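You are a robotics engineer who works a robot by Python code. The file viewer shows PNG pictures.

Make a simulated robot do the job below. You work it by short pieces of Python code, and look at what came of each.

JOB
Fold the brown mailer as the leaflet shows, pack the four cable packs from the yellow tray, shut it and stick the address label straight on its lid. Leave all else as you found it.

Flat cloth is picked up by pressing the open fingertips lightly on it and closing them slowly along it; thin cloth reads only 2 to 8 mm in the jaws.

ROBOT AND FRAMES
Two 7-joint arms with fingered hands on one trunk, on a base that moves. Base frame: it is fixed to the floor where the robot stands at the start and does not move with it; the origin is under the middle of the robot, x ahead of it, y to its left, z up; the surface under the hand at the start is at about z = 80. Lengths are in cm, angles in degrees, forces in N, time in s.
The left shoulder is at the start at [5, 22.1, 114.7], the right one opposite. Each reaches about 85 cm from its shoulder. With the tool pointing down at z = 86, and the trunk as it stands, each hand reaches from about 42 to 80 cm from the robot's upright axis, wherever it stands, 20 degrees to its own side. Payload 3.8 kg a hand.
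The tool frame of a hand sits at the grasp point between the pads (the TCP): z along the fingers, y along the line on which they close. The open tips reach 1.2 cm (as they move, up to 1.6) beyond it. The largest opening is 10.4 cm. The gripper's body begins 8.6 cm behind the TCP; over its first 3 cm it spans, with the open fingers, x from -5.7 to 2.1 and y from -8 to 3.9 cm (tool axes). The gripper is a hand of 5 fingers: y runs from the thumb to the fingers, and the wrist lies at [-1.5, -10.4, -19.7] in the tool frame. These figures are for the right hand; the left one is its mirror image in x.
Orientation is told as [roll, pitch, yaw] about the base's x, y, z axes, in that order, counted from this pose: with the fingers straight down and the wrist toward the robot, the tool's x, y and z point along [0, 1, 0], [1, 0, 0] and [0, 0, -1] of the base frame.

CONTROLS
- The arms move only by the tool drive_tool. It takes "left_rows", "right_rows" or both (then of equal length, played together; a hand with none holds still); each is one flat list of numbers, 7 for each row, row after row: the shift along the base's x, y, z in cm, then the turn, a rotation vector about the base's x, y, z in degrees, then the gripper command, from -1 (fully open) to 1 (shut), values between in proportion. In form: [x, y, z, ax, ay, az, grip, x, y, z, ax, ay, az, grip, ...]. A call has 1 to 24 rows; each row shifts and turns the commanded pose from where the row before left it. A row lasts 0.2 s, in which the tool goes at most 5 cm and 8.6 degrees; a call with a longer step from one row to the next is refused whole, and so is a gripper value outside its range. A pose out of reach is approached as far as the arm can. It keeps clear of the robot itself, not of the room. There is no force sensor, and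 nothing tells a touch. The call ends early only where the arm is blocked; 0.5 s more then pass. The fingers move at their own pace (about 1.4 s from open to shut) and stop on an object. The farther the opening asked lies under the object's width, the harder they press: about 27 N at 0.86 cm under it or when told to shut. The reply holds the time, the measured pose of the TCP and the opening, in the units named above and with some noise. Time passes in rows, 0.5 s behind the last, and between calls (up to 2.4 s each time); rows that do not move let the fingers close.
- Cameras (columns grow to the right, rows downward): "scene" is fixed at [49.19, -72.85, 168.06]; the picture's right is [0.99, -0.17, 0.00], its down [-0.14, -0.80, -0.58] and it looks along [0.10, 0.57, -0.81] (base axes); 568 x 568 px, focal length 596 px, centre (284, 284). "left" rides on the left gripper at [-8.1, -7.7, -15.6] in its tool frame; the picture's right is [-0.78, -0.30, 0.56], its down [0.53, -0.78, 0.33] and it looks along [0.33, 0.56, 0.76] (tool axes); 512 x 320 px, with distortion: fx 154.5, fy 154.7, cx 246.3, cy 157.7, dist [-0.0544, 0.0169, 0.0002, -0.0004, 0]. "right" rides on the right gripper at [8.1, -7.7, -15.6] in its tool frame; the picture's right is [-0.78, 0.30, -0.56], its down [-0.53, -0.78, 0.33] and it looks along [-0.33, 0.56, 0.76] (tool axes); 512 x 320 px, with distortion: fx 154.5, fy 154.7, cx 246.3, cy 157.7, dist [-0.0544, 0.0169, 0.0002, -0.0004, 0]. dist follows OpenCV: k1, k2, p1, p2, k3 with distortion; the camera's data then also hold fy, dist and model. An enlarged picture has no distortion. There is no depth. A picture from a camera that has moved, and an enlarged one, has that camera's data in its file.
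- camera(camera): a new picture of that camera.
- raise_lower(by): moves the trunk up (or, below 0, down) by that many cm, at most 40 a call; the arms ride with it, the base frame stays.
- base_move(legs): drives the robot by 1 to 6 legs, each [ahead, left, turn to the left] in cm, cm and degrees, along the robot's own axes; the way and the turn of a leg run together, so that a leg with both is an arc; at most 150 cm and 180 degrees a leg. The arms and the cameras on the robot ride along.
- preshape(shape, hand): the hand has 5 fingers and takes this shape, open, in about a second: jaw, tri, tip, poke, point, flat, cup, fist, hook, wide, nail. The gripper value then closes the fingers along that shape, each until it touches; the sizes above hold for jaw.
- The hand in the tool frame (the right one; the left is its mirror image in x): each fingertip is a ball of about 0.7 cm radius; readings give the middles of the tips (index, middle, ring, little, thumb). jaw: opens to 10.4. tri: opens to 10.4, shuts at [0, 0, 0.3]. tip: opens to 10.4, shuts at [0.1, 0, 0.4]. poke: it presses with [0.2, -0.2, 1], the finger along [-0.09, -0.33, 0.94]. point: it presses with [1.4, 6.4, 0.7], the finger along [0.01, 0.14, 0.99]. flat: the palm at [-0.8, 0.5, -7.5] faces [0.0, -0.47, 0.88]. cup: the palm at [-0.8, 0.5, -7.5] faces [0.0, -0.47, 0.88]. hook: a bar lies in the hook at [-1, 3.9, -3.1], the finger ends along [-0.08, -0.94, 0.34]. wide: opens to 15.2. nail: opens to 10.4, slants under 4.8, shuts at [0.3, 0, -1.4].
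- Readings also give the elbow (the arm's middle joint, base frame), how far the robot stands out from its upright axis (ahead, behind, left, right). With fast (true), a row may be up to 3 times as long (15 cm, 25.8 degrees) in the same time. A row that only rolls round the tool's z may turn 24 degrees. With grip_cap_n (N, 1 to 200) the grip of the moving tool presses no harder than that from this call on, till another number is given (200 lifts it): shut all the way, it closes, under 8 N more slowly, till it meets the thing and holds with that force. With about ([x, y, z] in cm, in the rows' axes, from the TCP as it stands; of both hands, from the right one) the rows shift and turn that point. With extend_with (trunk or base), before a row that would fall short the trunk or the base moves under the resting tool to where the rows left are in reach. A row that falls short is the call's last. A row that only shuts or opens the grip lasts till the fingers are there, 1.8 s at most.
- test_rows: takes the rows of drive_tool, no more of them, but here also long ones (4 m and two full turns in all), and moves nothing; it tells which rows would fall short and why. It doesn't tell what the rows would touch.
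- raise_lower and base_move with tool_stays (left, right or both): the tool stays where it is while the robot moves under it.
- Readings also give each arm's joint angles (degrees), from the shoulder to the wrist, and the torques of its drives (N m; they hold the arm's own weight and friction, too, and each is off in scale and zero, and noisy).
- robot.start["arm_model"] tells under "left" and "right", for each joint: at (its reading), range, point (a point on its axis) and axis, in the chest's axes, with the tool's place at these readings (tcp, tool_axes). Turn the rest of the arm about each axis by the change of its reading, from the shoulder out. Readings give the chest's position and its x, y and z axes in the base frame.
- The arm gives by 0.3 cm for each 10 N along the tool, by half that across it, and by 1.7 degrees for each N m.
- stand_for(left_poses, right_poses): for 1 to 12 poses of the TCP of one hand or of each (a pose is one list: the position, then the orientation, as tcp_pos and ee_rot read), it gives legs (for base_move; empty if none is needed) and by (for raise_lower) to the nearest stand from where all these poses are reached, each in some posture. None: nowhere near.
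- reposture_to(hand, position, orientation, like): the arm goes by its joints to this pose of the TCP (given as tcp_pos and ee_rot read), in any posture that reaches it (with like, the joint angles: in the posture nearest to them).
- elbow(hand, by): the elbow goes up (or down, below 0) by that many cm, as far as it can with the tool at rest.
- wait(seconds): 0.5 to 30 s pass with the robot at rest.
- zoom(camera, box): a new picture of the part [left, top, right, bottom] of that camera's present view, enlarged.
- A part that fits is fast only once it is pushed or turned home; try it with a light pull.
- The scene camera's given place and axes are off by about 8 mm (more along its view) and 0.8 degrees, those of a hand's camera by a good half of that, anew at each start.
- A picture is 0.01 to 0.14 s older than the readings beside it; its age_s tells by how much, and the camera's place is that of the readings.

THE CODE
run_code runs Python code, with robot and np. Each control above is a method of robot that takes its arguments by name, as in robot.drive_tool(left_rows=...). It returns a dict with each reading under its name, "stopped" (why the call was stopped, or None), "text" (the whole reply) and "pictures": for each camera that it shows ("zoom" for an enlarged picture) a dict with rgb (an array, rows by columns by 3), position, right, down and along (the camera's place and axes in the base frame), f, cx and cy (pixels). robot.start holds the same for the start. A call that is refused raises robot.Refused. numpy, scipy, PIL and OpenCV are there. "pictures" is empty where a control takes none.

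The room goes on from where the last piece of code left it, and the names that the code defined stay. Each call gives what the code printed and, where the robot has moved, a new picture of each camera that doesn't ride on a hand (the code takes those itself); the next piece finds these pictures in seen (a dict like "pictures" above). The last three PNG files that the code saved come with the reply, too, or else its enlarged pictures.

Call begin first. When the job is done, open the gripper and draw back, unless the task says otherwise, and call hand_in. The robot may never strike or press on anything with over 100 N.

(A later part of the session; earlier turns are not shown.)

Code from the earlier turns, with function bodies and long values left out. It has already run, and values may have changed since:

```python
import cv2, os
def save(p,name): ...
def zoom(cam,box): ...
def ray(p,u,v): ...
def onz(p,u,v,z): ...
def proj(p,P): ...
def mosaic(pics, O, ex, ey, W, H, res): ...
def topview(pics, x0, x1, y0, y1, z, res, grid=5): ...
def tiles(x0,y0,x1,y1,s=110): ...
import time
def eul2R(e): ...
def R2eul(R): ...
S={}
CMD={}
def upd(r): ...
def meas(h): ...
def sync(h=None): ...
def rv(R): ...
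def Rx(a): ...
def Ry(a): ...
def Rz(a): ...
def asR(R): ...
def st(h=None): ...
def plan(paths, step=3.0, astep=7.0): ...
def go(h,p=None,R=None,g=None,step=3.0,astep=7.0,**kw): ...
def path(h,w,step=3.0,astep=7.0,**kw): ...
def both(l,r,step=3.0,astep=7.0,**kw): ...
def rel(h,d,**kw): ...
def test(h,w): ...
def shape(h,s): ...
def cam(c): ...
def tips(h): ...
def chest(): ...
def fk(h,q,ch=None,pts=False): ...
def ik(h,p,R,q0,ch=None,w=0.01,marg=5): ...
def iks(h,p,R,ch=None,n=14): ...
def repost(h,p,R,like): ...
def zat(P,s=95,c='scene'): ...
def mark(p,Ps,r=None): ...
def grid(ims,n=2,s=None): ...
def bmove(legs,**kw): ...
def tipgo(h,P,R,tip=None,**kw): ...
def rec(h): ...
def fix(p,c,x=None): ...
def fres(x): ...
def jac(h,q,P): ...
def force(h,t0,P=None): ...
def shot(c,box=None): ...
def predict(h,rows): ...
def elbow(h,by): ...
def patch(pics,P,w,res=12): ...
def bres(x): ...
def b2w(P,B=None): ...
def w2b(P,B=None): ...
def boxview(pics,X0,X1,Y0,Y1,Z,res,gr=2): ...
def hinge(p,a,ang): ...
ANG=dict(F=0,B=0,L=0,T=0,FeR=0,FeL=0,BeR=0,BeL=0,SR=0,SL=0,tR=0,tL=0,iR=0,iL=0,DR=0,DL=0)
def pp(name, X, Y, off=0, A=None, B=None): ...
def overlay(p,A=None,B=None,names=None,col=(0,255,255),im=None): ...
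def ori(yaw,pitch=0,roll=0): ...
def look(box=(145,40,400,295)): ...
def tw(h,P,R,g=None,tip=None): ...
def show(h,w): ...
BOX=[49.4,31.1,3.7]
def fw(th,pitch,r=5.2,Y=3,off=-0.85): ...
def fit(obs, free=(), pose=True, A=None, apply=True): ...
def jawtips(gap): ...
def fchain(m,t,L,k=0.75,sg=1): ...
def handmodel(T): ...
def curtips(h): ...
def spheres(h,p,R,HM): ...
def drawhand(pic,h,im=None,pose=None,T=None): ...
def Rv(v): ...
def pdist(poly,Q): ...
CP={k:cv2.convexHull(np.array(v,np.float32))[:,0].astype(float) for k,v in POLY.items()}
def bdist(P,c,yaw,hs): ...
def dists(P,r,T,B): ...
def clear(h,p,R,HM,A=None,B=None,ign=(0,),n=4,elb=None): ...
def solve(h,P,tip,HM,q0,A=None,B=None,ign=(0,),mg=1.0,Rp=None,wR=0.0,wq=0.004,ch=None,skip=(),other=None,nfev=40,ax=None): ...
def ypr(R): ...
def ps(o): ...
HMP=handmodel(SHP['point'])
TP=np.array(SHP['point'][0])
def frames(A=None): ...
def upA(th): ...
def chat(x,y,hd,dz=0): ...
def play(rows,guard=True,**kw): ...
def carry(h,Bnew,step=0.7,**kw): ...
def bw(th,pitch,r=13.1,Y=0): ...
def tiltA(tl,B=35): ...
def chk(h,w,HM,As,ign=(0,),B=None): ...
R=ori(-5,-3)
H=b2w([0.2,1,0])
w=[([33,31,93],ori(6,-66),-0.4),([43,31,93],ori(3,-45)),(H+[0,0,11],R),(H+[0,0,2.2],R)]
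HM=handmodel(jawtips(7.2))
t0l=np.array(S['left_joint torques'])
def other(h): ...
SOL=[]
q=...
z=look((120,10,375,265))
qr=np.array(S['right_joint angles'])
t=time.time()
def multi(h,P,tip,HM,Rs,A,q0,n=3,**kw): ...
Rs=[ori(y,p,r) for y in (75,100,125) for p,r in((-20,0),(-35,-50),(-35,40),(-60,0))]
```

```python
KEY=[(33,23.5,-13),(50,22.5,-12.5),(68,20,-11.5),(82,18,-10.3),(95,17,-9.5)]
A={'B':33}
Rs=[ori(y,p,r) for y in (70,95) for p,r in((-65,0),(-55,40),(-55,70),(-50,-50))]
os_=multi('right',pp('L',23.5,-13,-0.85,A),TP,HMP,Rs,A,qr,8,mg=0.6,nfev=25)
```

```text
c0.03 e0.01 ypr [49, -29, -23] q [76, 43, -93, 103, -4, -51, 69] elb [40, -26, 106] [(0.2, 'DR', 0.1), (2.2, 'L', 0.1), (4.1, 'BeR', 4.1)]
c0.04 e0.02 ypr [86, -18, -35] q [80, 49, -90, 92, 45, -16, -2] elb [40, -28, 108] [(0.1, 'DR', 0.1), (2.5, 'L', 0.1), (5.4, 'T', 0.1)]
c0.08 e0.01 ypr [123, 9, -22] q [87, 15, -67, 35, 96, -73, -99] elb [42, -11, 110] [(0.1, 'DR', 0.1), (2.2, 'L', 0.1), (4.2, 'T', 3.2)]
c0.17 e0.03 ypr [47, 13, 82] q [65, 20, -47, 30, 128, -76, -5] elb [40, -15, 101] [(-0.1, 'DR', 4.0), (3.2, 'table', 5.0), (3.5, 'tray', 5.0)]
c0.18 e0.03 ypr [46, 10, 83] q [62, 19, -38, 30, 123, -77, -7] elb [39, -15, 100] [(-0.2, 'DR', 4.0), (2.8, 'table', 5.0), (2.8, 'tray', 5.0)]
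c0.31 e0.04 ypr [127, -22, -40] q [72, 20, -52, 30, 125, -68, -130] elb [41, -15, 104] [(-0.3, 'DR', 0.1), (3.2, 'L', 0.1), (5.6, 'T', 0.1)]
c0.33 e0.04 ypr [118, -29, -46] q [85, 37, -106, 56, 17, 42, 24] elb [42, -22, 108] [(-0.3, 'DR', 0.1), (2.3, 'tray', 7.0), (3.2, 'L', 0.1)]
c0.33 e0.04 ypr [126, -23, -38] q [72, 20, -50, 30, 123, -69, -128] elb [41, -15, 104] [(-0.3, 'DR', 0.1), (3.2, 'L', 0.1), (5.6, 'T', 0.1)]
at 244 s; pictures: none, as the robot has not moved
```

```python
def press(h,name,X,Y,R,A,HM=None,tip=None,side=-1,names=None,gap=0.02):
    # slide the hand along the panel normal from outside until something touches
    HM=HMP if HM is None else HM; tip=(TP if tip is None else np.array(tip))*([-1,1,1] if h=='left' else 1); T=frames(A)
    for off in np.arange(9,0.7,-0.05):
        p=pp(name,X,Y,side*off,A)-R@tip; Q=w2b(spheres(h,p,R,HM))
        ds=[(pdist(CP[n],(Q-T[n][:3,3])@T[n][:3,:3])-HM[:,3],n) for n in (names or [name])]
        d,n=min(ds,key=lambda x:x[0].min())
        if d.min()<gap: break
    return p,round(off,2),n,HM[d.argmin(),4]
for Rr in [((92,-35,0),(110,-20,0)),((85,-35,25),(105,-20,10))]:
    q=qr.copy()
    for th,X,Y in KEY:
        s_=(th-33)/62; R=ori(*(np.array(Rr[0])*(1-s_)+np.array(Rr[1])*s_)); A={'B':th}
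        p,off,n,tag=press('right','L',X,Y,R,A,names=['L','DR','B','BeR']); q,e=ik('right',p,R,q,w=0.003)
        print(th,off,n,tag,[c for c in clear('right',p,R,HMP,A,None,(),6) if c[1]!=n][:3],q.round(),round(e,2),w2b(p+R@TP).round(1))
```

```text
33 3.9 DR 0.2 [(1.8, 'rack', 5.0), (3.8, 'L', 0.1), (3.9, 'table', 4.2)] [  73.   13.  -48.   12.  127.  -70. -103.] 0.81 [ 23.  -13.    5.8]
50 3.45 DR 0.2 [(3.3, 'L', 0.0), (5.5, 'T', 0.1), (7.1, 'rack', 6.0)] [ 70.  23. -52.  36. 124. -69. -89.] 0.0 [ 19.7 -12.5   9.7]
68 2.35 DR 0.2 [(1.9, 'L', 0.0), (5.4, 'B', 0.0), (5.5, 'BeR', 0.0)] [ 67.  32. -56.  59. 120. -66. -77.] 0.0 [ 14.1 -11.5  11.2]
82 1.15 DR 0.2 [(0.3, 'L', 0.0), (3.1, 'B', 0.0), (3.3, 'BeR', 0.0)] [ 66.  35. -58.  69. 117. -64. -72.] 0.0 [  9.8 -10.3  10.7]
95 0.85 L 0.0 [(0.2, 'DR', 0.0), (2.0, 'B', 0.0), (2.5, 'BeR', 0.0)] [ 67.  35. -61.  73. 115. -65. -70.] 0.0 [ 7.1 -9.5 10. ]
33 2.45 DR 0.2 [(-0.5, 'rack', 6.0), (2.9, 'L', 0.0), (3.3, 'tray', 6.0)] [ 73.  13. -51.  11. 129. -76. -87.] 3.56 [ 22.2 -13.    7. ]
50 2.1 DR 0.2 [(2.3, 'L', 0.0), (5.0, 'T', 0.1), (5.4, 'rack', 5.0)] [ 78.  12. -54.  11. 127. -84. -85.] 1.11 [ 18.6 -12.5  10.5]
68 1.15 DR 0.2 [(0.9, 'L', 0.0), (5.0, 'B', 0.0), (5.2, 'BeR', 0.0)] [ 70.  27. -57.  48. 124. -76. -71.] 0.0 [ 13.  -11.5  11.6]
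82 0.85 DR 0.0 [(0.0, 'L', 0.0), (3.0, 'B', 0.0), (3.2, 'BeR', 0.0)] [ 68.  31. -59.  60. 121. -72. -67.] 0.0 [  9.5 -10.3  10.8]
95 0.85 L 0.0 [(0.2, 'DR', 0.0), (2.0, 'B', 0.0), (2.5, 'BeR', 0.0)] [ 68.  32. -61.  67. 118. -70. -65.] 0.0 [ 7.1 -9.5 10. ]
at 244 s; pictures: none, as the robot has not moved
```

```python
KEY=[(33,22.3,-13.3,(74,-33)),(42,22.3,-13,(80,-33)),(50,22,-12.5,(86,-31)),(59,21,-12,(92,-29)),(68,20,-11.5,(98,-27)),(75,19,-11,(102,-25)),(82,18,-10.3,(106,-23)),(90,17,-9.5,(109,-21))]
W=[];q=qr.copy()
for th,X,Y,e in KEY:
    R=ori(*e); A={'B':th}; p,off,n,tag=press('right','L',X,Y,R,A,names=['L','DR','B','BeR']); q,er=ik('right',p,R,q,w=0.003); W.append((p,R))
    print(th,off,n,tag,[c for c in clear('right',p,R,HMP,A,None,(),6) if c[1]!=n][:3],q.round(),round(er,2),w2b(p+R@TP).round(1))
Rb=Rz(BOX[2]); pre=[(W[0][0]+Rb@[0,-7,4],W[0][1]),(W[0][0]+Rb@[0.2,-5,-0.5],W[0][1]),(W[0][0]+Rb@[0.2,0,-0.5],W[0][1])]
chk('right',pre,HMP,None,()); print(test('right',pre+W))
path('right',pre[:2],step=2); path('right',pre[2:],step=1); z1=look((140,10,395,265))
path('right',W[:5],step=0.8,astep=3); st('right'); z2=look((140,10,395,265))
save(grid([overlay(z1),overlay(z2,{'B':68})]),'a.png')
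```

```text
33 4.55 DR 0.2 [(3.0, 'table', 4.1), (3.3, 'tray', 6.0), (4.2, 'L', 0.1)] [ 53.  34. -50.  63. 120. -36. -75.] 0.01 [ 22.3 -13.3   4.6]
42 4.2 DR 0.2 [(3.9, 'L', 0.1), (5.6, 'table', 4.1), (5.9, 'tray', 6.0)] [ 56.  34. -50.  61. 121. -44. -76.] 0.0 [ 21.2 -13.    7.2]
50 4.05 DR 0.2 [(3.5, 'L', 0.1), (6.0, 'T', 0.1), (7.3, 'BeR', 4.1)] [ 60.  33. -52.  60. 120. -51. -75.] 0.0 [ 19.8 -12.5   8.9]
59 3.4 DR 0.2 [(2.9, 'L', 0.1), (5.9, 'T', 0.2), (6.7, 'BeR', 4.1)] [ 63.  34. -53.  62. 120. -56. -74.] 0.0 [ 17.2 -12.   10.3]
68 2.65 DR 0.2 [(2.1, 'L', 0.0), (5.5, 'B', 0.0), (5.7, 'BeR', 0.0)] [ 64.  35. -55.  65. 119. -60. -73.] 0.0 [ 14.4 -11.5  11.1]
75 1.85 DR 0.2 [(1.2, 'L', 0.0), (4.2, 'B', 0.0), (4.4, 'BeR', 0.0)] [ 65.  35. -56.  68. 118. -62. -72.] 0.0 [ 12.  -11.   11.1]
82 1.15 DR 0.2 [(0.3, 'L', 0.0), (3.1, 'B', 0.0), (3.3, 'BeR', 0.0)] [ 66.  35. -58.  69. 117. -64. -72.] 0.0 [  9.8 -10.3  10.7]
90 0.85 L 0.0 [(0.1, 'DR', 0.1), (2.0, 'B', 0.0), (2.5, 'BeR', 0.0)] [ 67.  34. -60.  71. 115. -65. -71.] 0.0 [ 8.  -9.5 10. ]
0 [(3.3, 'DR', 0.0), (4.8, 'rack', 3.1), (5.1, 'tray', 4.2)]
1 [(2.3, 'tray', 4.2), (2.5, 'table', 4.1), (2.8, 'rack', 3.2)]
2 [(0.4, 'DR', 0.2), (2.5, 'table', 4.1), (2.8, 'tray', 6.0)]
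every row is in reach
right fingertips at the last pose, as now bent (base frame): [[53.1, 22.4, 89.8], [58.2, 15.2, 92.8], [59.7, 15.4, 93.1], [60.9, 15.5, 93.4], [54.0, 18.6, 91.2]]
right p [61.87 15.58 88.08] e [ -0.2 -27.   98.4] err [ 0.14  0.12 -0.03] [ 0.  -0.2  0.3] gap 9.6 point q [70, 36, -66, 64, 129, -57, -77] elb [41.0, -23.0, 104.0]
at 252 s; pictures: scene, a.png
```

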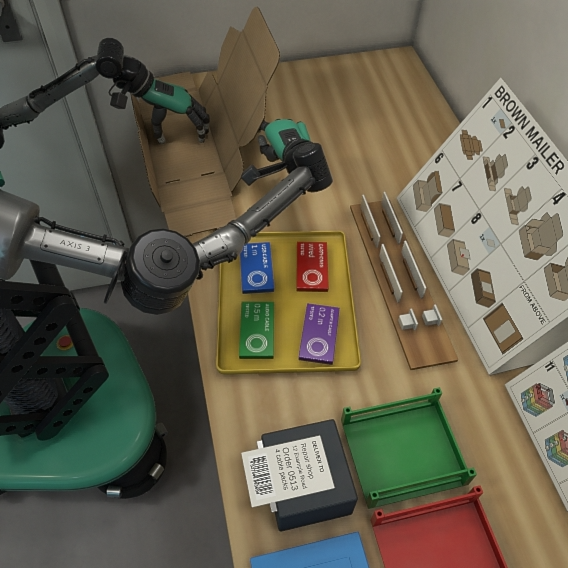

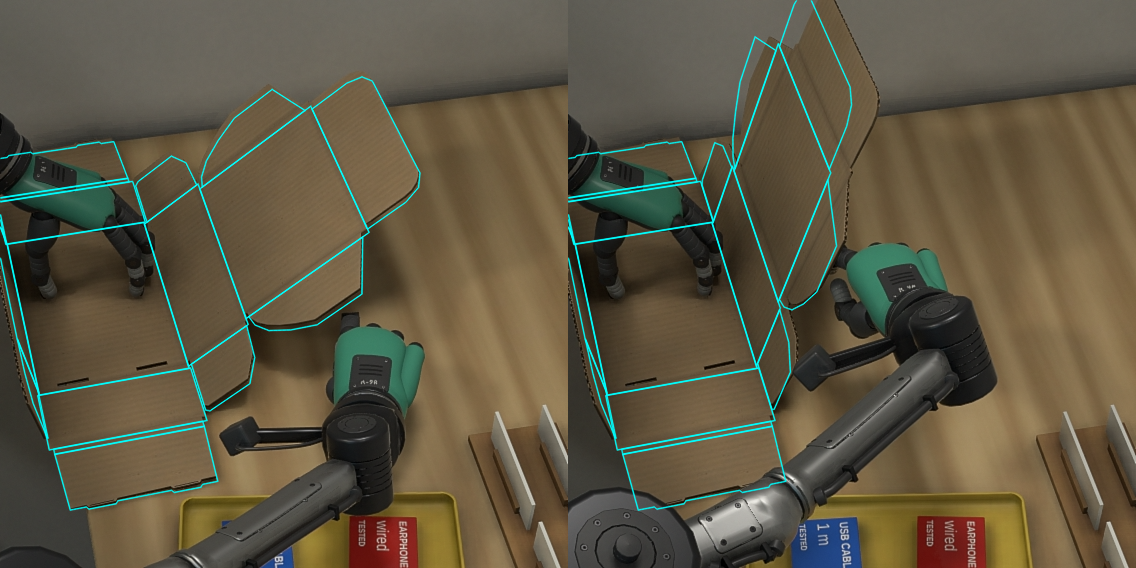

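```python
path('right',W[5:],step=0.6,astep=3); st(); z1=look((130,0,385,255))
path('right',[(W[-1][0]+Rb@[5.5,0,-1],W[-1][1])],step=1.0); z2=look((130,0,385,255))
save(grid([overlay(z1,{'B':88}),overlay(z2,{'B':55})]),'a.png')
```

```text
left p [44.07 31.77 81.63] e [ 0.4 -2.8 -5.2] err [-0.01 -0.06  0.78] [ 0.4  0.2 -0.2] gap 7.28 jaw q [17, 17, -15, 116, 22, -79, -2] elb [3.0, 35.0, 87.0]
right p [56.22 17.23 87.57] e [ -0.2 -21.1 109.1] err [ 0.    0.2  -0.07] [ 0.2 -0.1  0. ] gap 0.0 point q [74, 36, -72, 71, 125, -60, -74] elb [41.0, -22.0, 105.0]
at 256 s; pictures: scene, a.png
```

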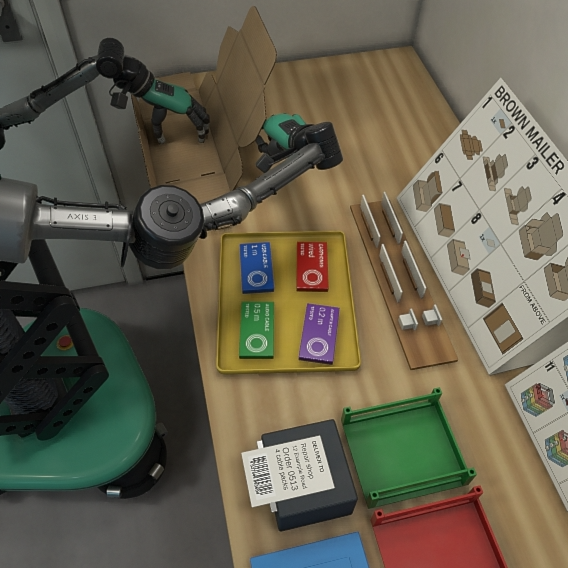

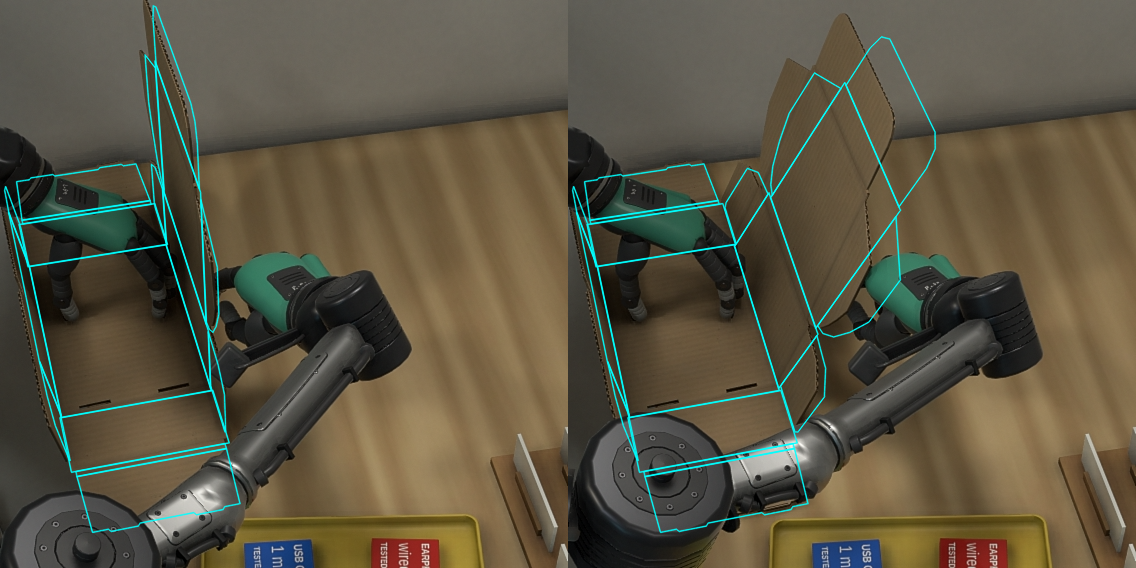

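```python
ANG['B']=62
path('left',[(H+[0.5,0,3],None),(H+[0.5,0,11.5],None),([43,31,93],ori(3,-45)),([33,29,93],ori(0,-66)),([27,25,86],ori(-5,-70))],step=2.5)
shape('left','point'); st('left')
z=look((120,20,320,220)); save(overlay(z),'a.png')
W2=[];q=np.array(S['right_joint angles'],float)
for th in (70,80,90,100,110,120,130,137,143):
    R=ori(112,-16+max(th-90,0)*0.2); A={'B':th}; p,off,n,tag=press('right','B',13.0,-8.3,R,A,names=['L','DR','B','BeR']); q,er=ik('right',p,R,q,w=0.003); W2.append((p,R))
    print(th,off,n,tag,[c for c in clear('right',p,R,HMP,A,None,(),6) if c[1]!=n][:3],q.round(),round(er,2),w2b(p+R@TP).round(1))
```

```text
left p [26.85 24.95 85.92] e [  0.3 -70.5  -5.3] err [-0.15 -0.05 -0.08] [ 0.1 -0.5 -0. ] gap 0.0 point q [-47, 28, -10, 128, 9, 39, -2] elb [-25.0, 31.0, 98.0]
70 2.15 DR 5.0 [(0.2, 'L', 0.2), (0.8, 'B', 0.1), (1.4, 'BeR', 4.0)] [ 75.  23. -72.  48. 122. -68. -83.] 0.0 [11.2 -8.3  4.9]
80 1.2 DR 0.2 [(0.0, 'L', 0.2), (0.3, 'B', 0.0), (0.8, 'BeR', 4.0)] [ 74.  28. -73.  58. 121. -65. -79.] 0.0 [ 9.3 -8.3  5.7]
90 0.85 B 0.0 [(0.1, 'L', 0.1), (0.3, 'DR', 0.1), (0.7, 'BeR', 4.0)] [ 74.  30. -73.  64. 121. -63. -76.] 0.0 [ 8.  -8.3  6. ]
100 0.85 B 0.0 [(0.3, 'L', 0.0), (0.8, 'DR', 0.1), (1.0, 'BeR', 4.0)] [ 75.  32. -75.  68. 119. -62. -72.] 0.0 [ 7.  -8.3  6. ]
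110 0.85 B 0.0 [(0.4, 'L', 0.0), (1.2, 'DR', 0.1), (1.3, 'BeR', 4.0)] [ 75.  33. -76.  72. 117. -61. -69.] 0.0 [ 5.9 -8.3  5.9]
120 0.85 B 0.0 [(0.6, 'L', 0.0), (1.4, 'DR', 0.0), (1.6, 'BeR', 4.0)] [ 76.  35. -78.  76. 115. -59. -65.] 0.0 [ 5.  -8.3  5.6]
130 0.85 B 0.0 [(0.7, 'L', 0.0), (1.5, 'DR', 0.0), (1.8, 'BeR', 4.0)] [ 77.  35. -79.  79. 112. -59. -62.] 0.0 [ 4.  -8.3  5.2]
137 0.85 B 0.0 [(0.7, 'L', 0.0), (1.6, 'DR', 0.0), (2.0, 'BeR', 0.0)] [ 77.  36. -80.  80. 111. -58. -60.] 0.0 [ 3.5 -8.3  4.7]
143 0.85 B 0.0 [(0.7, 'L', 0.0), (1.7, 'DR', 0.0), (2.0, 'BeR', 0.0)] [ 78.  36. -81.  82. 109. -58. -59.] 0.0 [ 3.  -8.3  4.3]
at 263 s; pictures: scene, a.png
```

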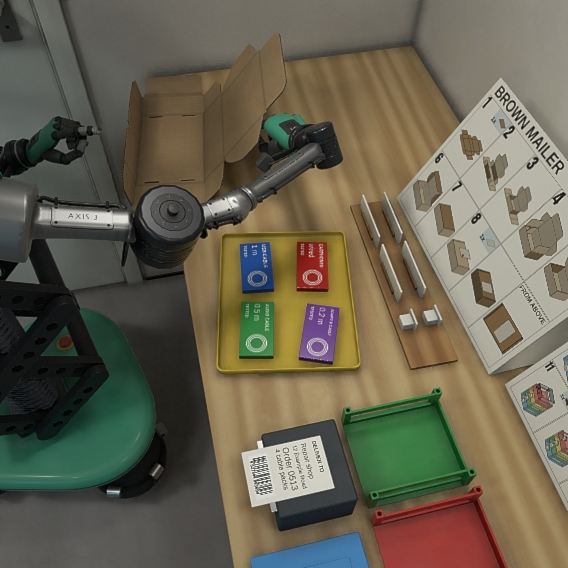

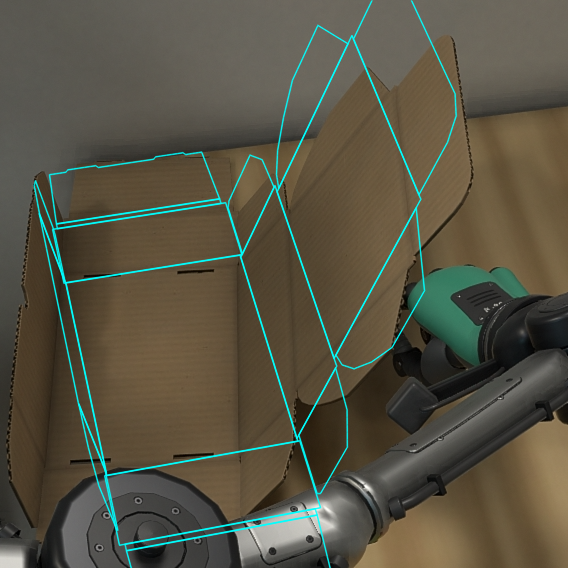

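```python
path('right',[(CMD['right'][0]+[2.5,-3,0],None),(CMD['right'][0]+[2.5,-11,3],ori(95,-15)),([62,-6,98],ori(70,0))],step=2); st('right')
z=look((110,20,330,240)); save(cv2.resize(z['rgb'],None,fx=1.5,fy=1.5,interpolation=cv2.INTER_CUBIC),'a.png')
```

```text
right p [62.04 -5.59 97.78] e [ 0.   0.1 70.2] err [ 0.04  0.41 -0.22] [-0.1  0.   0.2] gap 9.62 point q [90, 70, -75, 96, 104, -64, -28] elb [35.0, -37.0, 114.0]
at 268 s; pictures: scene, a.png
```

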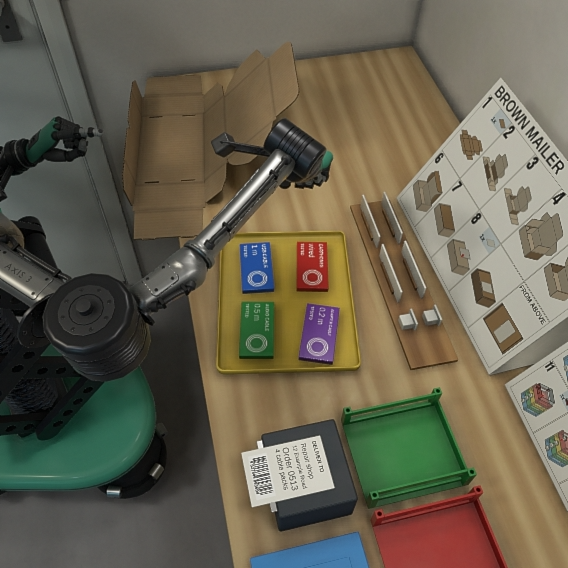

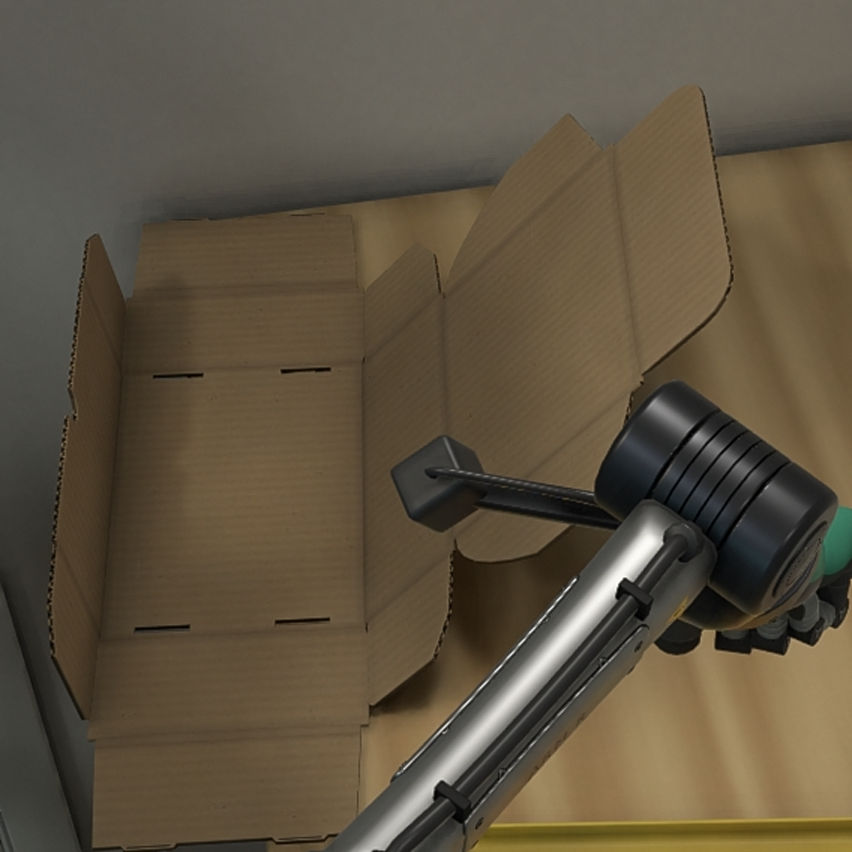

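```python
def sc_(obs,p,s=1.5,ox=0): return [(p,n,X,Y,(u-ox+.5)/s-.5,(v+.5)/s-.5) for n,X,Y,u,v in obs]
fit(sc_([('base',-3.8,10.64,178,376),('base',3.8,10.64,306,370),('base',-3.8,-10.64,162,629),('base',3.8,-10.64,302,621),('iL',-6.6,26,143,225),('iL',6.6,26,352,215),('iR',-6.6,-26,93,847),
 ('F',-13.2,0,73,416),('FeR',-12.5,-17.7,53,657),('FeL',-12.5,17.7,96,234),('B',14.28,11,442,294),('B',14.28,-11,455,548),('L',28.3,10.15,607,150),('L',28.3,-10.15,642,380),('DL',25.4,16.3,569,114)],z),free=['F','B','L'])
save(overlay(z),'a.png'); print(S['time'])
```

```text
fit [41.56 30.64 -4.46] {'F': np.float64(79.6), 'B': np.float64(43.3), 'L': np.float64(1.4)} res [-0.06  0.04 -0.03  0.07 -0.03  0.01  0.05  0.06 -0.06 -0.14 -0.03 -0.02
 -0.06  0.06 -0.05  0.08  0.05  0.03  0.01 -0.11  0.01 -0.07 -0.07  0.19
  0.3  -0.36 -0.03  0.05  0.01 -0.  ]
267.5
at 268 s; pictures: a.png
```

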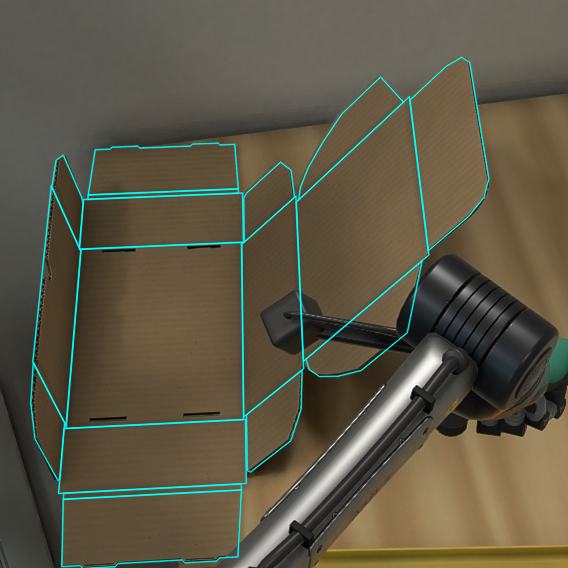

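```python
za=look((115,70,215,170)); zc=look((205,25,305,125)); upd(robot.wait(seconds=30)); zb=look((115,70,215,170)); zd=look((205,25,305,125))
def diff(a,b):
    g=lambda p:np.clip(p['rgb'].mean(2)*2,0,255).astype(np.uint8); return np.dstack([g(a),g(b),g(b)])
save(grid([diff(za,zb),diff(zc,zd)]),'a.png')
```

```text
at 298 s; pictures: scene, a.png
```

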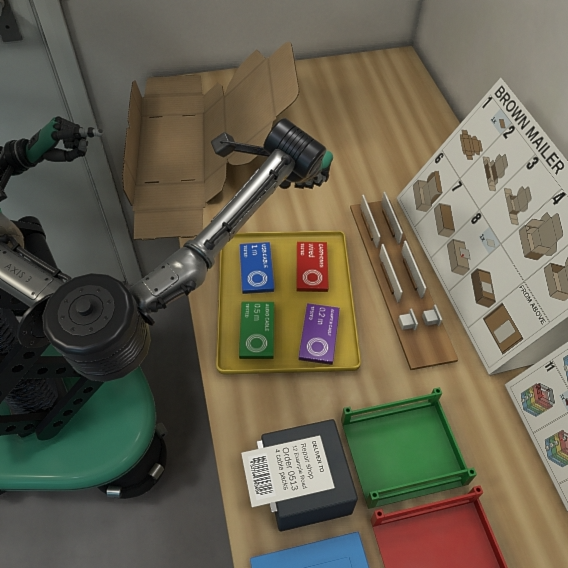

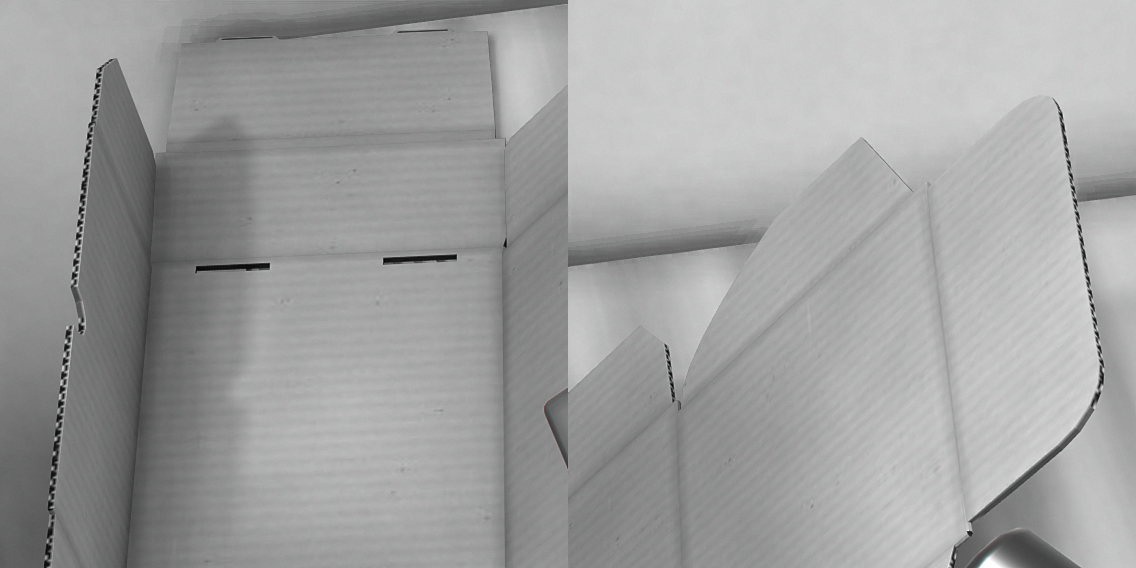

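```python
Bt=[48,30.3,3.0]; R=ori(-2,-72)
cpt=lambda Y,B=None,d=0: pp('F',-7.15-1.3,Y,-0.85-d,None,B)
path('left',[tw('left',cpt(-3.6,None,2.5)+[0,0,2],R),tw('left',cpt(-3.6,None,0.5),R)],step=1.5)
path('left',[tw('left',cpt(-3.6),R),tw('left',cpt(-3.6,Bt),R)],step=0.5); st('left')
rel('left',[-1.2,0,0],step=1)
BOX[:]=Bt; z=look((130,20,350,240)); save(cv2.resize(overlay(z),None,fx=1.5,fy=1.5,interpolation=cv2.INTER_CUBIC),'a.png')
```

```text
left p [38.01 27.89 75.04] e [  1.4 -72.5  -3.2] err [-0.07  0.15 -0.23] [ 0.4 -0.5  0.1] gap 0.0 point q [-15, 18, -19, 92, 7, 45, 2] elb [-12.0, 30.0, 88.0]
at 304 s; pictures: scene, a.png
```

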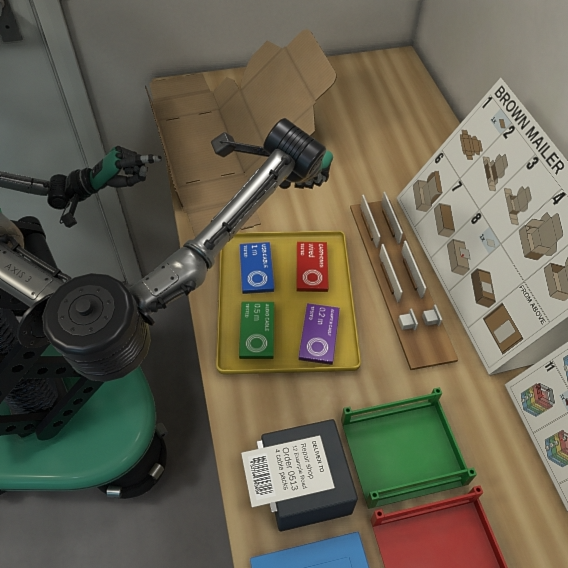

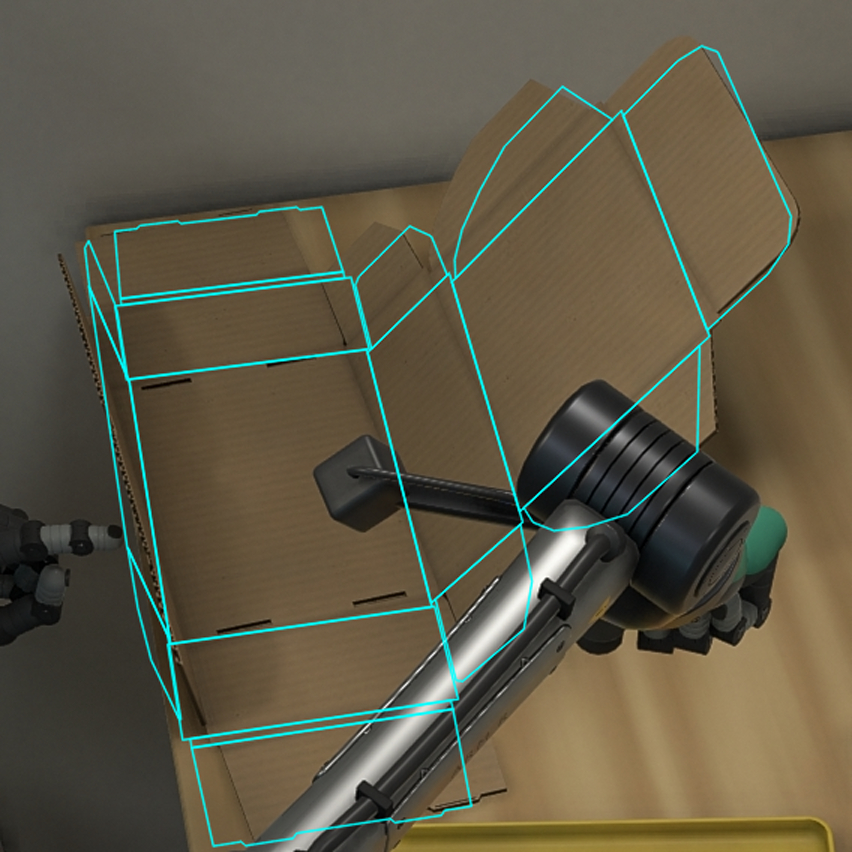

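```python
fit(sc_([('base',-3.8,10.64,167,384),('base',-3.8,-10.64,244,626),('base',3.8,-10.64,380,597),('iR',6.6,-26,507,790),('FeL',-12.5,17.7,61,254),('DL',25.4,16.3,531,80),('DR',25.4,-16.3,717,430)],z),free=['F','B'])
HM=handmodel(jawtips(8.0))
for e,X,Y in [((70,0,0),2.3,-3),((80,0,0),2.0,-3),((90,0,0),1.6,-3),((90,0,8),1.6,-3)]:
    print(e,clear('right',b2w([X,Y,1.3]),ori(*e),HM,{'F':140},None,(0,1,2,3,4),5),ik('right',b2w([X,Y,1.3]),ori(*e),qr)[0].round())
for pt in (-35,-45,-55,-62):
    R=ori(5,pt); p,off,n,tag=press('left','F',-12.7,-5,R,{'F':141}); print(pt,off,tag,clear('left',p,R,HMP,{'F':141,'B':143},None,(0,),5),ik('left',p,R,S['left_joint angles'])[0].round())
```

```text
fit [47.73 30.26  8.17] {'F': np.float64(79.9), 'B': np.float64(41.1)} res [-0.05  0.03 -0.    0.07  0.    0.12  0.03 -0.06 -0.04 -0.13  0.07 -0.07
 -0.01  0.  ]
(70, 0, 0) [(-0.0, 'F', 4.1), (1.2, 'B', 2.1), (1.5, 'base', 1.1), (1.8, 'table', 1.1), (2.0, 'FeR', 4.1)] [ 75.  21. -82.  84.  60. -51.  16.]
(80, 0, 0) [(0.6, 'F', 4.1), (1.5, 'base', 1.1), (1.8, 'table', 1.1), (1.9, 'B', 2.1), (2.0, 'FeR', 4.1)] [ 77.  22. -85.  81.  71. -48.  -0.]
(90, 0, 0) [(1.2, 'F', 4.1), (1.5, 'base', 1.1), (1.8, 'table', 1.1), (2.1, 'FeR', 4.1), (2.7, 'B', 2.1)] [ 78.  21. -85.  78.  82. -48. -17.]
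(90, 0, 8) [(1.4, 'base', 1.1), (1.6, 'F', 4.1), (1.6, 'table', 1.1), (2.2, 'B', 3.1), (2.4, 'FeR', 4.1)] [ 77.  19. -83.  71.  93. -52. -24.]
-35 0.85 0.0 [(1.2, 'L', 0.2), (1.9, 'F', 0.1), (2.2, 'T', 5.0), (2.5, 'table', 1.1), (2.9, 'base', 4.1)] [-21.   5. -15. 129.  -4. -28.   1.]
-45 0.85 0.0 [(1.2, 'table', 4.1), (1.7, 'L', 0.1), (1.8, 'F', 0.1), (1.9, 'base', 4.1), (3.7, 'T', 5.0)] [-23.   5. -14. 122.  -1. -10.  -3.]
-55 0.85 0.0 [(-0.3, 'table', 4.1), (1.0, 'F', 4.1), (1.0, 'base', 4.1), (2.1, 'L', 0.1), (5.1, 'DR', 0.1)] [-21.   6. -15. 114.   3.   8.  -6.]
-62 0.85 0.0 [(-1.2, 'table', 4.1), (0.3, 'F', 4.1), (0.3, 'base', 4.1), (2.3, 'L', 0.1), (5.1, 'FeR', 4.1)] [-18.   7. -16. 107.   5.  20.  -7.]
at 304 s; pictures: none, as the robot has not moved
```

```python
shape('right','jaw'); R=ori(90,0,5)
path('right',[(b2w([2,-18,13]),R,-0.55),(b2w([2.1,-3.5,10]),R),(b2w([2.1,-3.5,2.2]),R)]); t0r=np.array(S['right_joint torques'])
go('right',b2w([2.1,-3.5,0.7]),step=0.3); st('right'); print(w2b(tips('right')).round(2),force('right',t0r,meas('right')[0]).round(1))
def fw(th,pitch,r=5.5,Y=-5,off=-0.85): return tw('left',pp('F',-7.15-r,Y,off,{'F':th}),ori(5,pitch))
path('left',[tw('left',pp('F',-10,-5,-2.5),ori(5,-68)),fw(70,-55)],step=1.5)
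path('left',[fw(t,-55+(t-80)*0.22) for t in (80,90,100,110,120,130,142)],step=0.8); st('left'); print(S['left_fingertips'][0])
z1=look((130,20,350,240))
path('right',[(b2w([2.5,-3.5,3]),None),(b2w([3,-8,12]),None),(b2w([8,-30,13]),None)],step=2)
z=look((130,20,350,240)); save(grid([overlay(z1,{'F':138}),overlay(z,{'F':138})]),'a.png')
```

```text
right p [50.38 27.48 81.41] e [ 4.4 -1.1 90.3] err [0.07 0.39 0.71] [ 1.1 -0.6  0.3] gap 7.87 jaw q [79, 20, -86, 72, 92, -48, -24] elb [42.0, -13.0, 106.0]
[[ 2.23  1.6   1.16]
 [ 3.89  1.32  1.07]
 [ 5.58  1.27  1.26]
 [ 7.07  0.72  2.59]
 [ 1.53 -7.97  1.06]] [-0.3  0.6 12.4]
STOPPED None ["left hand out of reach, approached as far as the arm can: row 3 (row 3: the arm would meet the robot's body; short by 0.7 cm and 2.0 degrees)"]
left p [36.06 25.84 76.16] e [  1.5 -69.4   2.2] err [ 1.07  0.85 -3.69] [  1.6 -14.3  -1.5] gap 0.0 point q [-23, 13, -17, 101, 7, 40, -6] elb [-15.0, 26.0, 89.0]
Traceback (most recent call last):
  File "code60", line 6, in <module>
    path('left',[tw('left',pp('F',-10,-5,-2.5),ori(5,-68)),fw(70,-55)],step=1.5)
    ~~~~^^^^^^^^^^^^^^^^^^^^^^^^^^^^^^^^^^^^^^^^^^^^^^^^^^^^^^^^^^^^^^^^^^^^^^^^
  File "code6", line 52, in path
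    def path(h,w,step=3.0,astep=7.0,**kw): return play(plan({h:w},step,astep),**kw)
                                                  ~~~~^^^^^^^^^^^^^^^^^^^^^^^^^^^^^
  File "code40", line 21, in play
    raise RuntimeError('stopped')
RuntimeError: stopped
at 312 s; pictures: scene
```

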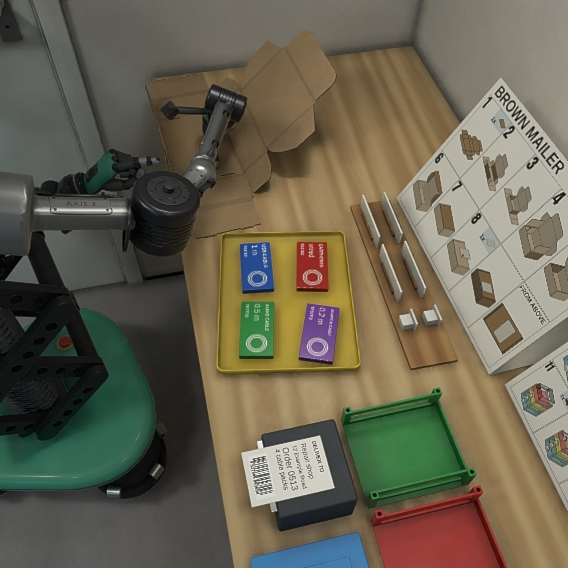

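```python
def fw(th,pitch,r=5.5,Y=-4,off=-0.85,yaw=-10): return tw('left',pp('F',-7.15-r,Y,off,{'F':th}),ori(yaw,pitch))
w=[tw('left',pp('F',-10,-4,-2.8),ori(-10,-68)),fw(68,-57)]+[fw(t,-55+(t-80)*0.22) for t in (80,90,100,110,120,130,142)]
t_=test('left',w); print(t_)
if 'every row' in t_:
    path('left',w[:2],step=1.5); path('left',w[2:],step=0.8); st('left'); print(S['left_fingertips'][0])
    z1=look((130,20,350,240))
    path('right',[(b2w([2.5,-3.5,3]),None),(b2w([3,-8,12]),None),(b2w([8,-30,13]),None)],step=2)
    z=look((130,20,350,240)); save(grid([overlay(z1,{'F':138}),overlay(z,{'F':138})]),'a.png')
```

```text
every row is in reach
left fingertips at the last pose, as now bent (base frame): [[45.0, 25.8, 84.2], [36.4, 29.6, 84.0], [36.2, 31.2, 84.1], [36.1, 32.4, 84.5], [40.8, 26.1, 84.2]]
left p [40.43 27.94 80.34] e [ -0.1 -42.2 -10.1] err [-0.15 -0.08  0.31] [-0.2 -0.8 -0.2] gap 0.0 point q [-11, 36, -19, 122, 14, -10, 12] elb [-12.0, 39.0, 91.0]
[-1.32, 6.5, 0.03]
at 321 s; pictures: scene, a.png
```

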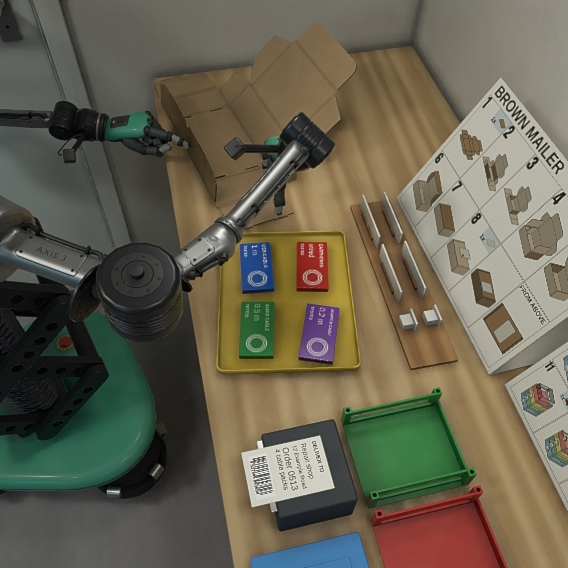

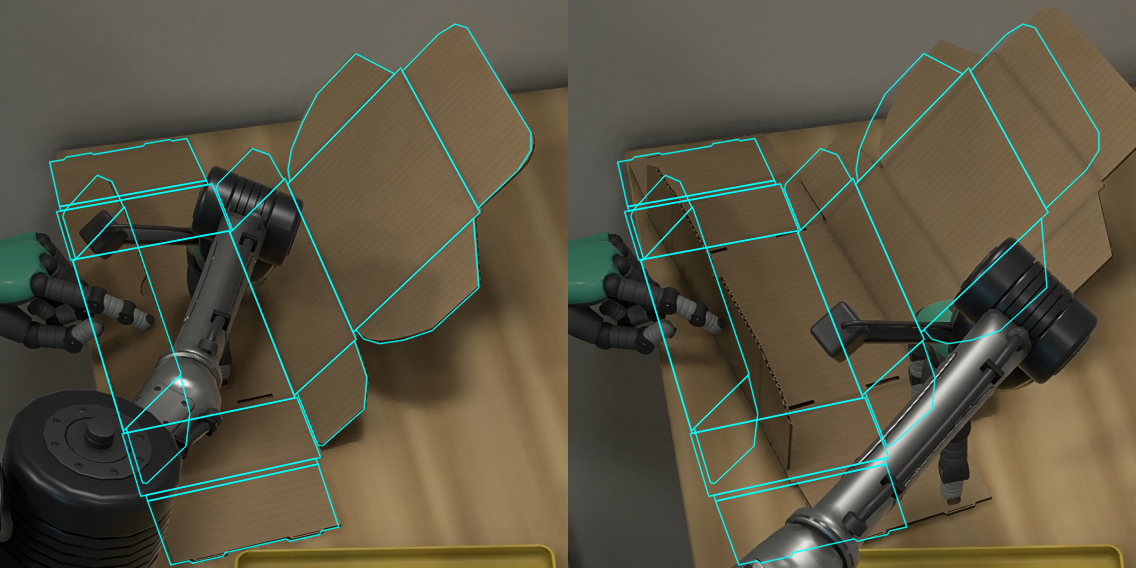

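```python
rel('left',[-4,0,3],step=1.5); go('right',[60,-10,98],ori(70,0)); shape('right','point')
z=look((140,15,370,245)); save(cv2.resize(z['rgb'],None,fx=1.5,fy=1.5,interpolation=cv2.INTER_CUBIC),'a.png')
```

```text
at 327 s; pictures: scene, a.png
```

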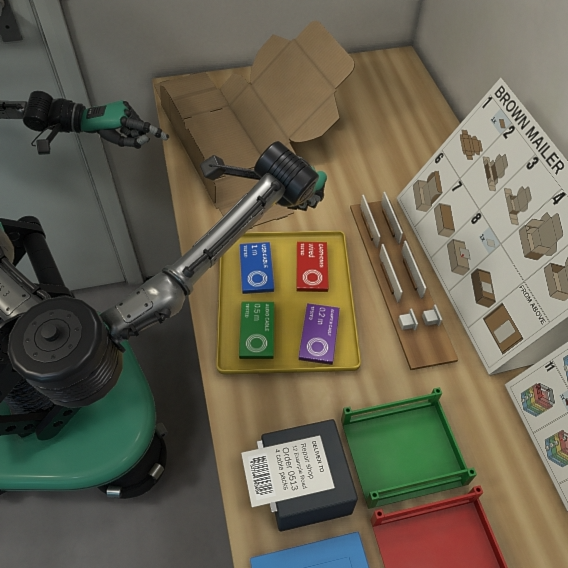

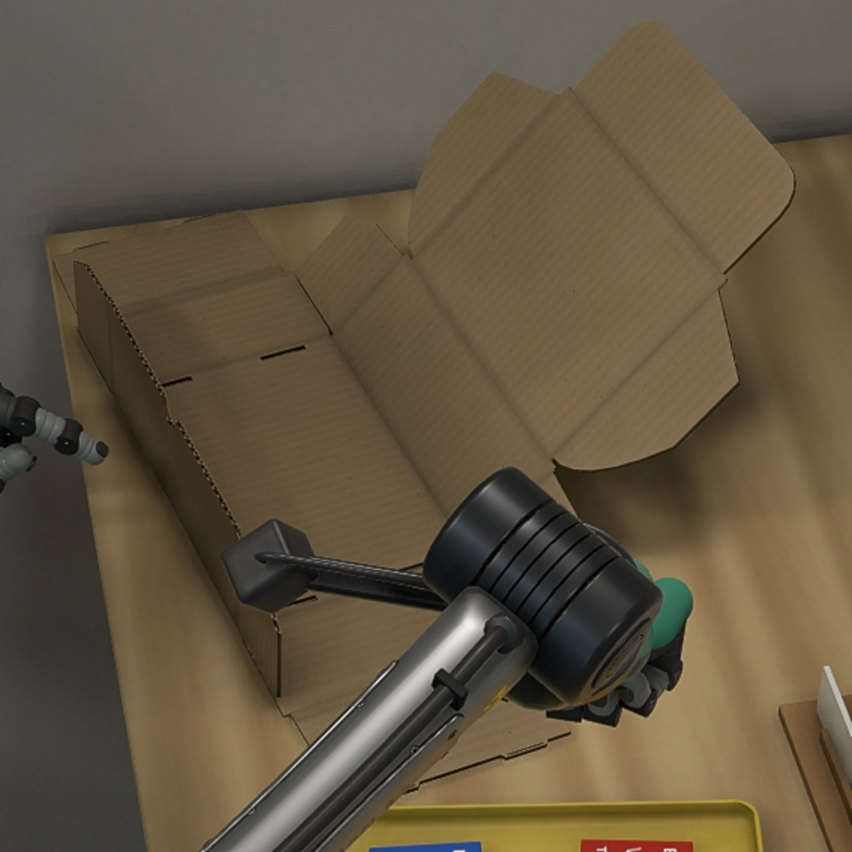

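```python
fit(sc_([('base',3.8,10.64,283,353),('iR',6.6,-26,570,732),('iL',6.6,26,243,212),('iL',-6.6,26,54,257),('FeL',-12.5,17.7,75,262),('F',-13.2,0,171,423),('DL',25.4,16.3,493,72),('DR',25.4,-16.3,738,381),('B',14.28,-11,553,462),('L',28.3,-10.15,724,277)],z),free=['F','B'])
save(overlay(z),'a.png')
```

```text
fit [51.82 30.74 15.14] {'F': np.float64(93.2), 'B': np.float64(40.7)} res [ 0.07  0.02  0.06  0.04 -0.08 -0.21 -0.15 -0.03  0.06 -0.15 -0.08  0.01
  0.02 -0.13 -0.01 -0.01  0.13  0.42 -0.01 -0.04]
at 327 s; pictures: a.png
```

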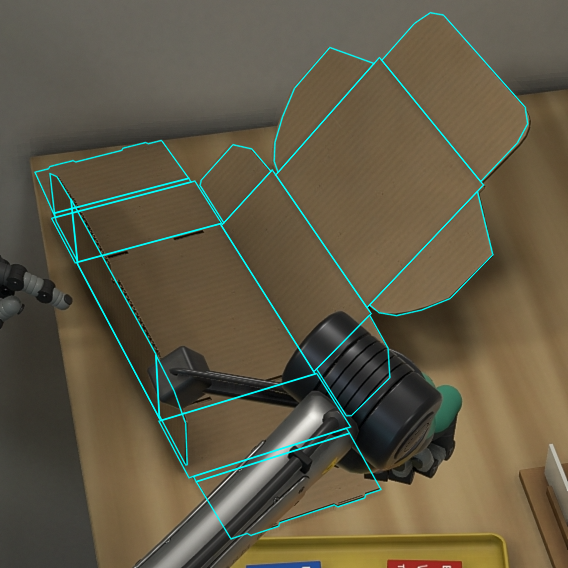

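```python
go('left',[30,33,86],ori(0,-60)); shape('right','jaw'); go('right',g=-0.7)
HM=handmodel(jawtips(8.8)); Bt=[46.3,30.4,3.0]
def bo(yaw,pitch=0,roll=0,B=None): return ori((BOX if B is None else B)[2]+yaw,pitch,roll)
Rl=lambda B: bo(87,0,12,B)
w0=[(b2w([-2,-16,14]),Rl(BOX)),(b2w([-3.5,-2,11]),Rl(BOX)),(b2w([-4.5,-2,2.2]),Rl(BOX)),(b2w([-6.1,-2,2.2]),Rl(BOX))]
w1=[(b2w([-6.1,-2,2.2],B),Rl(B)) for B in np.linspace(BOX,Bt,6)[1:]]
chk('right',w0,HM,None,()); print(w2b(spheres('right',*w0[-1],np.c_[jawtips(8.8),np.zeros((5,2))])).round(2)); t_=test('right',w0+w1); print(t_)
if 'every row' in t_:
    path('right',w0[:3],step=2); path('right',w0[3:]+w1,step=0.6,astep=2); BOX[:]=Bt
    path('right',[(b2w([-4,-2,2.5]),None),(b2w([-2,-3,12]),None),(b2w([6,-26,14]),None)],step=2)
    z=look((130,20,350,240)); save(cv2.resize(overlay(z),None,fx=1.5,fy=1.5,interpolation=cv2.INTER_CUBIC),'a.png')
```

```text
0 [(7.1, 'F', 0.0), (7.2, 'FeR', 0.0), (12.4, 'SR', 1.0)]
1 [(3.8, 'F', 0.0), (5.2, 'FeR', 4.0), (8.3, 'FeL', 0.0)]
2 [(0.6, 'base', 1.0), (0.9, 'table', 1.0), (1.3, 'F', 4.1)]
3 [(-0.3, 'F', 4.1), (0.6, 'base', 1.0), (0.9, 'table', 1.0)]
[[-6.48  3.13  2.02]
 [-4.84  3.04  1.58]
 [-3.11  3.05  1.62]
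 [-1.28  2.73  3.06]
 [-6.42 -7.19  1.99]]
every row is in reach
right fingertips at the last pose, as now bent (base frame): [[39.6, 33.4, 81.8], [41.3, 33.5, 81.5], [42.9, 33.5, 81.5], [44.8, 33.5, 82.8], [40.2, 23.1, 81.8]]
at 345 s; pictures: scene, a.png
```

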